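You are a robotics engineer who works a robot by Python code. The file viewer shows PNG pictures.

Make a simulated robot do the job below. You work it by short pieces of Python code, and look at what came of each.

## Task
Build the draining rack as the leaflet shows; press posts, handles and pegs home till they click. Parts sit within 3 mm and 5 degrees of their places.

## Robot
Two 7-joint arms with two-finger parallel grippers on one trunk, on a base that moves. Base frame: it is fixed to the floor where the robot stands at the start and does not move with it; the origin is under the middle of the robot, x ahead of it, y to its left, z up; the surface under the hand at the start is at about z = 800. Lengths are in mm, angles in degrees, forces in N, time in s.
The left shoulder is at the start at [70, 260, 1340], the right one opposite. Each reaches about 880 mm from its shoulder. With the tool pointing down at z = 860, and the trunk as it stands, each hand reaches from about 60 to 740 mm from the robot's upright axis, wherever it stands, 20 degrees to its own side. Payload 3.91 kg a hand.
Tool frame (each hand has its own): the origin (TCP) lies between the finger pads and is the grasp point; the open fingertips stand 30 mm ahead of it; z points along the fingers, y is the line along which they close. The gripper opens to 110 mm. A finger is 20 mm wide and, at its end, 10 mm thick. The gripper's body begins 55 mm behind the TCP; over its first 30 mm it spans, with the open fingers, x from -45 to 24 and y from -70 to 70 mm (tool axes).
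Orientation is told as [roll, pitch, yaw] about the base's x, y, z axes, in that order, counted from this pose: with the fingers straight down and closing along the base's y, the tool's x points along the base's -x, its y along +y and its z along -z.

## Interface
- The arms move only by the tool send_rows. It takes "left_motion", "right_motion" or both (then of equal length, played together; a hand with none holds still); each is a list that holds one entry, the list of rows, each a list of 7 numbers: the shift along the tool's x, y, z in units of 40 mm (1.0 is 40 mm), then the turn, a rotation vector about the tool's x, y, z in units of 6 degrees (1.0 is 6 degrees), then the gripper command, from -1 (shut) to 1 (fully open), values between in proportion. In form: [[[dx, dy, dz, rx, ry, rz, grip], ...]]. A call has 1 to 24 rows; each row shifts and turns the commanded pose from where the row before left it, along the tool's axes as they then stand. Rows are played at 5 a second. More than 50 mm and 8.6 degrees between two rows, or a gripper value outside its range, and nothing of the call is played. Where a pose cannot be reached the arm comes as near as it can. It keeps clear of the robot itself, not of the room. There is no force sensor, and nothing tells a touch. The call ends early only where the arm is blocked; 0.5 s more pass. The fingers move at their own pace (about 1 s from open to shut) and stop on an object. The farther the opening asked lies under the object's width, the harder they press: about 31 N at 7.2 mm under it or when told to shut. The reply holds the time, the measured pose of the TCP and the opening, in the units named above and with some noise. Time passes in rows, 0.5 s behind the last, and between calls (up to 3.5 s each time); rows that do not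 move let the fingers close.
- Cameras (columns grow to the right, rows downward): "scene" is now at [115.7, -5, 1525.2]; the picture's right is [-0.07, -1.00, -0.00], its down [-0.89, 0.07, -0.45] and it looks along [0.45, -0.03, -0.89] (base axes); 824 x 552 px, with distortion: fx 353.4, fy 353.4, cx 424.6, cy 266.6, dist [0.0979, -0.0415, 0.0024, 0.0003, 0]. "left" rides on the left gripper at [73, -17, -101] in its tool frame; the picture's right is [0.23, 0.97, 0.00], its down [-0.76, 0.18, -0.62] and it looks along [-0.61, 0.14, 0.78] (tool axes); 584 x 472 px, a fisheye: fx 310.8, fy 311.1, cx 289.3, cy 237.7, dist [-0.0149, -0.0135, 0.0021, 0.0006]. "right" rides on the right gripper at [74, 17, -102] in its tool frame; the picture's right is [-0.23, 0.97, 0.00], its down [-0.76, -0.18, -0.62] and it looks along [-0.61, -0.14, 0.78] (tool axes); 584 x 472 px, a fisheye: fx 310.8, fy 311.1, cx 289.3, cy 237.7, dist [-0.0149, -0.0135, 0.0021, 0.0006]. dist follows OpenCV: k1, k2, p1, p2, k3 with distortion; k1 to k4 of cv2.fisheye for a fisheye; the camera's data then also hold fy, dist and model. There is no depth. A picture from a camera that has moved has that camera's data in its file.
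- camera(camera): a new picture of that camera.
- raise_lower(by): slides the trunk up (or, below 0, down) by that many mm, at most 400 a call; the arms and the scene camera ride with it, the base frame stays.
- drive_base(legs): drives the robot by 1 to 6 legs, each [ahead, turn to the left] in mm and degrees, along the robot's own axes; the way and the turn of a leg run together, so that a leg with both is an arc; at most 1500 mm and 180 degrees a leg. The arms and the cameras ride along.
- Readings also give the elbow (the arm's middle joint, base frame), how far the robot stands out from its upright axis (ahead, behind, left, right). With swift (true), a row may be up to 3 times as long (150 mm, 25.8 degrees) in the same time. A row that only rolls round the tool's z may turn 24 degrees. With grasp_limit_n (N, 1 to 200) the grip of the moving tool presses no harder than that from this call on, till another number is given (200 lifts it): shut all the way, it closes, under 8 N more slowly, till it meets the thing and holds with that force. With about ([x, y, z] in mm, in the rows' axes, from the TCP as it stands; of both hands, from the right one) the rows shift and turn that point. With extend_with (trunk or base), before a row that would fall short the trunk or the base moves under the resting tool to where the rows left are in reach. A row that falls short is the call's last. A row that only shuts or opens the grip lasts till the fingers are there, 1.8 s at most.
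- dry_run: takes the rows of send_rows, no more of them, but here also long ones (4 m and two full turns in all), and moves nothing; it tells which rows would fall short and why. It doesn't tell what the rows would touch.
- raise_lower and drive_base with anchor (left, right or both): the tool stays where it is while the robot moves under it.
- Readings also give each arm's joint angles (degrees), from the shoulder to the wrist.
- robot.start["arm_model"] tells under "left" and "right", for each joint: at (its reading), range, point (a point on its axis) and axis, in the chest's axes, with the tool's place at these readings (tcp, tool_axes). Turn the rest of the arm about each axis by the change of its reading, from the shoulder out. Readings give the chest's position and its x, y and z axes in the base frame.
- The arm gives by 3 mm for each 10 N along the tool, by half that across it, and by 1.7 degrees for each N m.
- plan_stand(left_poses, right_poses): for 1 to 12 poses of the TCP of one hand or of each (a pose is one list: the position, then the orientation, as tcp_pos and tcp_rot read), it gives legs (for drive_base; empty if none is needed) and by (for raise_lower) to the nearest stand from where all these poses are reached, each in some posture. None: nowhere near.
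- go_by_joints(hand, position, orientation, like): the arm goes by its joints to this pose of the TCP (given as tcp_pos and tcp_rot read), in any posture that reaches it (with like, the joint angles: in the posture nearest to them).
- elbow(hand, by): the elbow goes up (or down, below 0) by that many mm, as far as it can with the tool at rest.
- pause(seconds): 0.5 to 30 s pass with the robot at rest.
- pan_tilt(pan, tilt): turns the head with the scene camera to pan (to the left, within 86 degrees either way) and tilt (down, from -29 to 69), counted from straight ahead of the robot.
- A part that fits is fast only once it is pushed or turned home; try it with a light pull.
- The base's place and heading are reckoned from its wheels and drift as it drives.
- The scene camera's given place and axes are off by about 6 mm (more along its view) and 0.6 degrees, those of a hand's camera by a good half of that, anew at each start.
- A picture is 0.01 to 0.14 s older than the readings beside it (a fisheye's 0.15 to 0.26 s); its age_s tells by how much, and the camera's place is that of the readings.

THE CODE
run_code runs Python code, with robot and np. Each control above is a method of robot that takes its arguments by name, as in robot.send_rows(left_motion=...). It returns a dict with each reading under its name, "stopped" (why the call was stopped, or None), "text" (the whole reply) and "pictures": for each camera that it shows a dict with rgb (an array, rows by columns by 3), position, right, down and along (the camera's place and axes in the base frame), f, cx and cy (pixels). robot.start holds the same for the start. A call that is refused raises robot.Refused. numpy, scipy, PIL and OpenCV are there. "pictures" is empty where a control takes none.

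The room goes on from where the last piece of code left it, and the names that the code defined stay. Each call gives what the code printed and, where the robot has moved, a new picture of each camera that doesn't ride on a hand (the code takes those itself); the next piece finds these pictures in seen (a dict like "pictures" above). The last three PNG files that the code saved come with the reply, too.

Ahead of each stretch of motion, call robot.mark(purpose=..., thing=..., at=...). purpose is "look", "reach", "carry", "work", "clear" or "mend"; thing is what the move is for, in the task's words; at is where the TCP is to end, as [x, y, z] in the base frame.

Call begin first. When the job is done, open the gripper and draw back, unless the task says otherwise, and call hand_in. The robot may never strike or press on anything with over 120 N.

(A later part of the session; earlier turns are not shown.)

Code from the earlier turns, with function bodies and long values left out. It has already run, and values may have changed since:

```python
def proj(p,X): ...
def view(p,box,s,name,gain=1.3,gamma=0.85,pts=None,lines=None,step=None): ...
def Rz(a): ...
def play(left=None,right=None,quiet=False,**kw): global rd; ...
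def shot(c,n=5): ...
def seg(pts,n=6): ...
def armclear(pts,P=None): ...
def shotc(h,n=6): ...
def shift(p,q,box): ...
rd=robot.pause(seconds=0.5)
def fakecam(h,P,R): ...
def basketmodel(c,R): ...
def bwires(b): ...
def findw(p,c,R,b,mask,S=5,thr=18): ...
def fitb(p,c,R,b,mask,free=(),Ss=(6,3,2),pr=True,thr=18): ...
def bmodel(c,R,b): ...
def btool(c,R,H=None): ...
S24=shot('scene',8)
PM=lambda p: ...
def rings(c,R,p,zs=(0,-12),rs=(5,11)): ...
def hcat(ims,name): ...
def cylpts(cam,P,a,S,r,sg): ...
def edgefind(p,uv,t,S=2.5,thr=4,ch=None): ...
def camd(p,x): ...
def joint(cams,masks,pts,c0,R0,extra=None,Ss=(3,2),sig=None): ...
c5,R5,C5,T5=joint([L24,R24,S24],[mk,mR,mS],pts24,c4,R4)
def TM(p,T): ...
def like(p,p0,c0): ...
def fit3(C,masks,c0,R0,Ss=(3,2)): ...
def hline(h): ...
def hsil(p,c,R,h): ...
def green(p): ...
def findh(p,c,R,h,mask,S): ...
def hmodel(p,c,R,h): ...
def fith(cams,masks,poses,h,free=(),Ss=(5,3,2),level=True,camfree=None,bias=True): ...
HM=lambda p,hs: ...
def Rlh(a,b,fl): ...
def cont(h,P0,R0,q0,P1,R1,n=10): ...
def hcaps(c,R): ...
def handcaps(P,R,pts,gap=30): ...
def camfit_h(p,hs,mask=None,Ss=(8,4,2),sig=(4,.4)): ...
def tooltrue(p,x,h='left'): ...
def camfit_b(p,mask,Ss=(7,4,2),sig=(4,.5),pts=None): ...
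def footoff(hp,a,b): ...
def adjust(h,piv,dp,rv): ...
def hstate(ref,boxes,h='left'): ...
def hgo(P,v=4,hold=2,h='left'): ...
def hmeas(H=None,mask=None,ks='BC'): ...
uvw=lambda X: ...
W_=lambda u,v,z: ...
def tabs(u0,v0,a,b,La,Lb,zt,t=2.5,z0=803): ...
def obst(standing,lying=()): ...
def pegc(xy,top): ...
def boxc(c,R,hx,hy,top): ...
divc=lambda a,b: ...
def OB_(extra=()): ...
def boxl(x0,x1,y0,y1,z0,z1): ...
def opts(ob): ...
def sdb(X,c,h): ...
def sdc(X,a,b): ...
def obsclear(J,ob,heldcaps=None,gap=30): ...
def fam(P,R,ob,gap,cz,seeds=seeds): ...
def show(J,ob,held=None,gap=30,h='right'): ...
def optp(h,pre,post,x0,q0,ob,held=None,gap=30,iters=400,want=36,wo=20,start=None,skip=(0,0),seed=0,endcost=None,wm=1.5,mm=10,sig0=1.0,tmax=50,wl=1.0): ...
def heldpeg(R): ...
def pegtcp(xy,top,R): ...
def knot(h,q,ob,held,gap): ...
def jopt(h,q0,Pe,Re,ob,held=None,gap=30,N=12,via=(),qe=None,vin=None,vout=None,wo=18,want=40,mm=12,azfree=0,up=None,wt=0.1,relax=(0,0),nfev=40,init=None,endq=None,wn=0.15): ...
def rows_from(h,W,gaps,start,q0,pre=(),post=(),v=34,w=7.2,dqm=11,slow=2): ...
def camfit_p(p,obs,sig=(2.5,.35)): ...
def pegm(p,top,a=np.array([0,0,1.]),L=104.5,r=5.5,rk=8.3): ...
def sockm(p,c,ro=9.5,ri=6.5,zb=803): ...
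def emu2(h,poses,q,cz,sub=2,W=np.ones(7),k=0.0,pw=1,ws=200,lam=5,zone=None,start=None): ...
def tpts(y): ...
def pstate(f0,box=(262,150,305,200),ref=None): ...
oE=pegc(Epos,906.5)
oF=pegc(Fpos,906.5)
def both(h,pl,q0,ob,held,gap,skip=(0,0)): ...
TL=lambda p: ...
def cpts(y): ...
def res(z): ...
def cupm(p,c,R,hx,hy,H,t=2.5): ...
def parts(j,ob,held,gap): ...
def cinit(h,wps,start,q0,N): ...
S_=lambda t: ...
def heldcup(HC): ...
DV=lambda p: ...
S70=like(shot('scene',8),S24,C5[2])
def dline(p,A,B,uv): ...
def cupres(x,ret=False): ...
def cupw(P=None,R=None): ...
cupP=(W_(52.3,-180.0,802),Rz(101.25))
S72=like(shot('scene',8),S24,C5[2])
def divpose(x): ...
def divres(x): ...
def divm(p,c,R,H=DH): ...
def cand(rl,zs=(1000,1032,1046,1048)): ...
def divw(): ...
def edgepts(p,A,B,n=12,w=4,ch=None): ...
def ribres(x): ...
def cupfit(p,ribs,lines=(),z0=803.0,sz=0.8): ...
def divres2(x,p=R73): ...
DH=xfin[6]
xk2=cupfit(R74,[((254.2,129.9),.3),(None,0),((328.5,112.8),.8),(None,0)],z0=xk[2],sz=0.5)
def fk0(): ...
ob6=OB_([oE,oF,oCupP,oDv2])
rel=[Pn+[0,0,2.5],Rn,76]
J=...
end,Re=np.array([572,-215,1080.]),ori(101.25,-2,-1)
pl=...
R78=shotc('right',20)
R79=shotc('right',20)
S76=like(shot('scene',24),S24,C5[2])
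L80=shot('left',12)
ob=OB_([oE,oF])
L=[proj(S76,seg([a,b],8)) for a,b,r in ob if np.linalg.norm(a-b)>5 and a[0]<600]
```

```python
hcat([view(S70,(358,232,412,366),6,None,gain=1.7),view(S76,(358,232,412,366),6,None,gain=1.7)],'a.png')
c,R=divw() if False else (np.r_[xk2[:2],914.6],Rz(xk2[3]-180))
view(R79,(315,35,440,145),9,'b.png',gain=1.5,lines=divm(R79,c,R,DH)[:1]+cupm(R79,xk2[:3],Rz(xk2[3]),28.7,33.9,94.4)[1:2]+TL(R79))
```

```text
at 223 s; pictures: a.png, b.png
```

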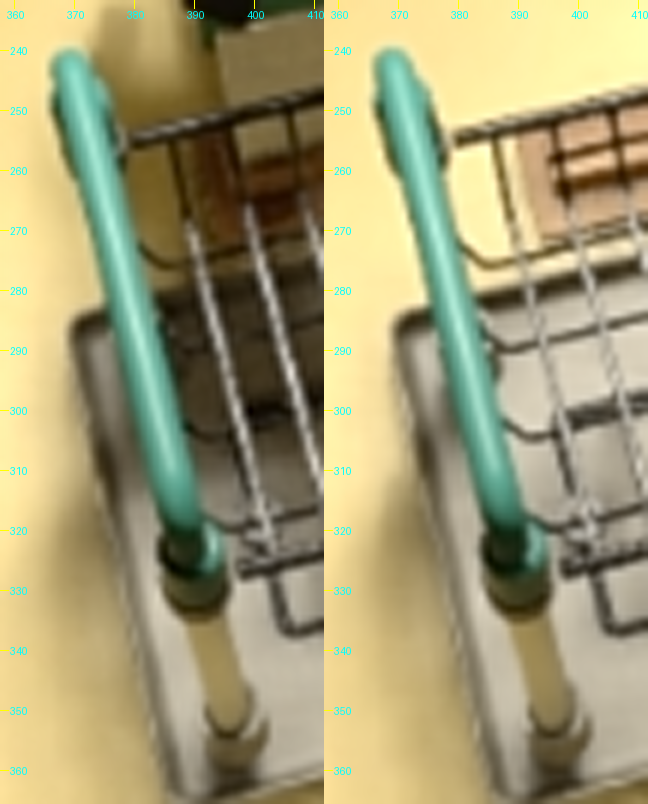

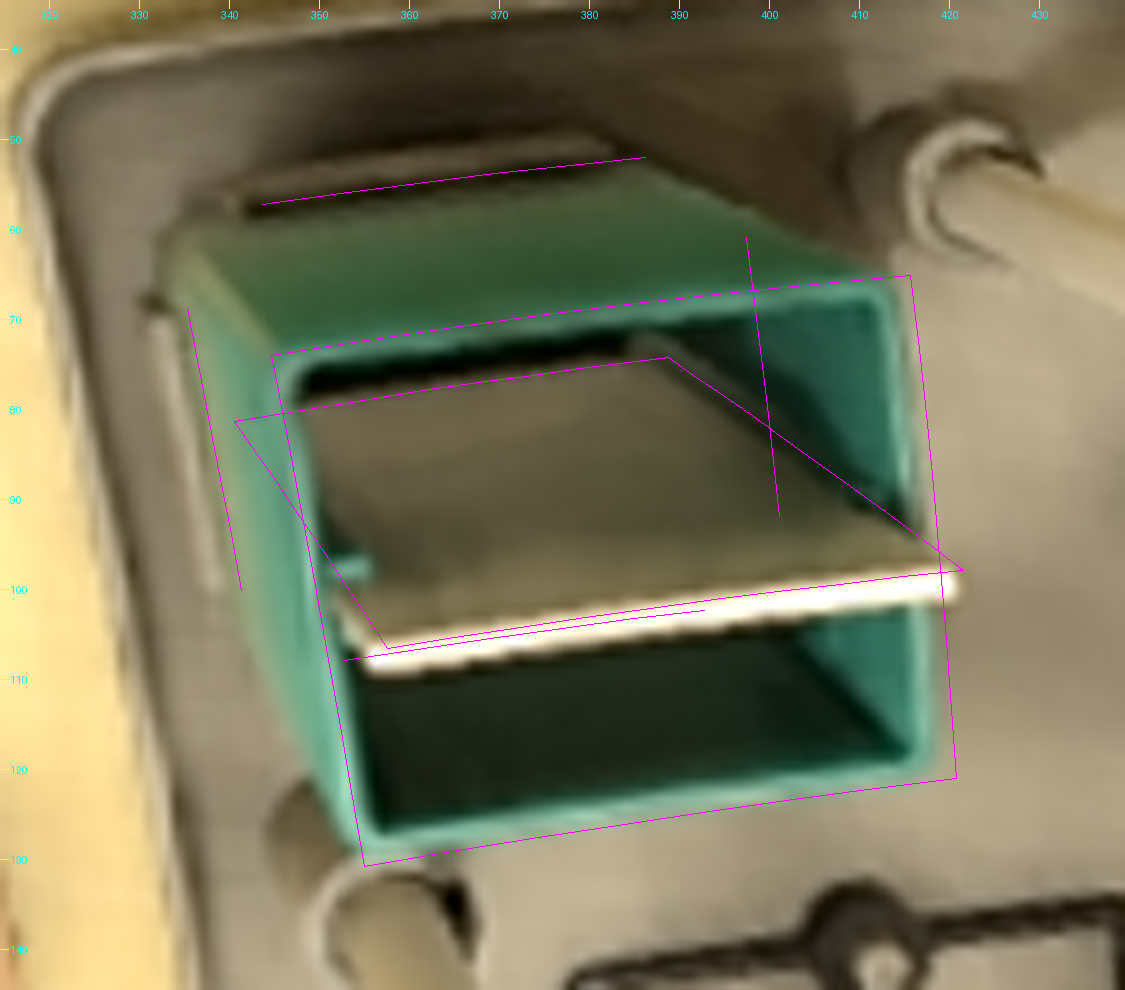

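Request:
hand_in()

```text
Handed in.
```

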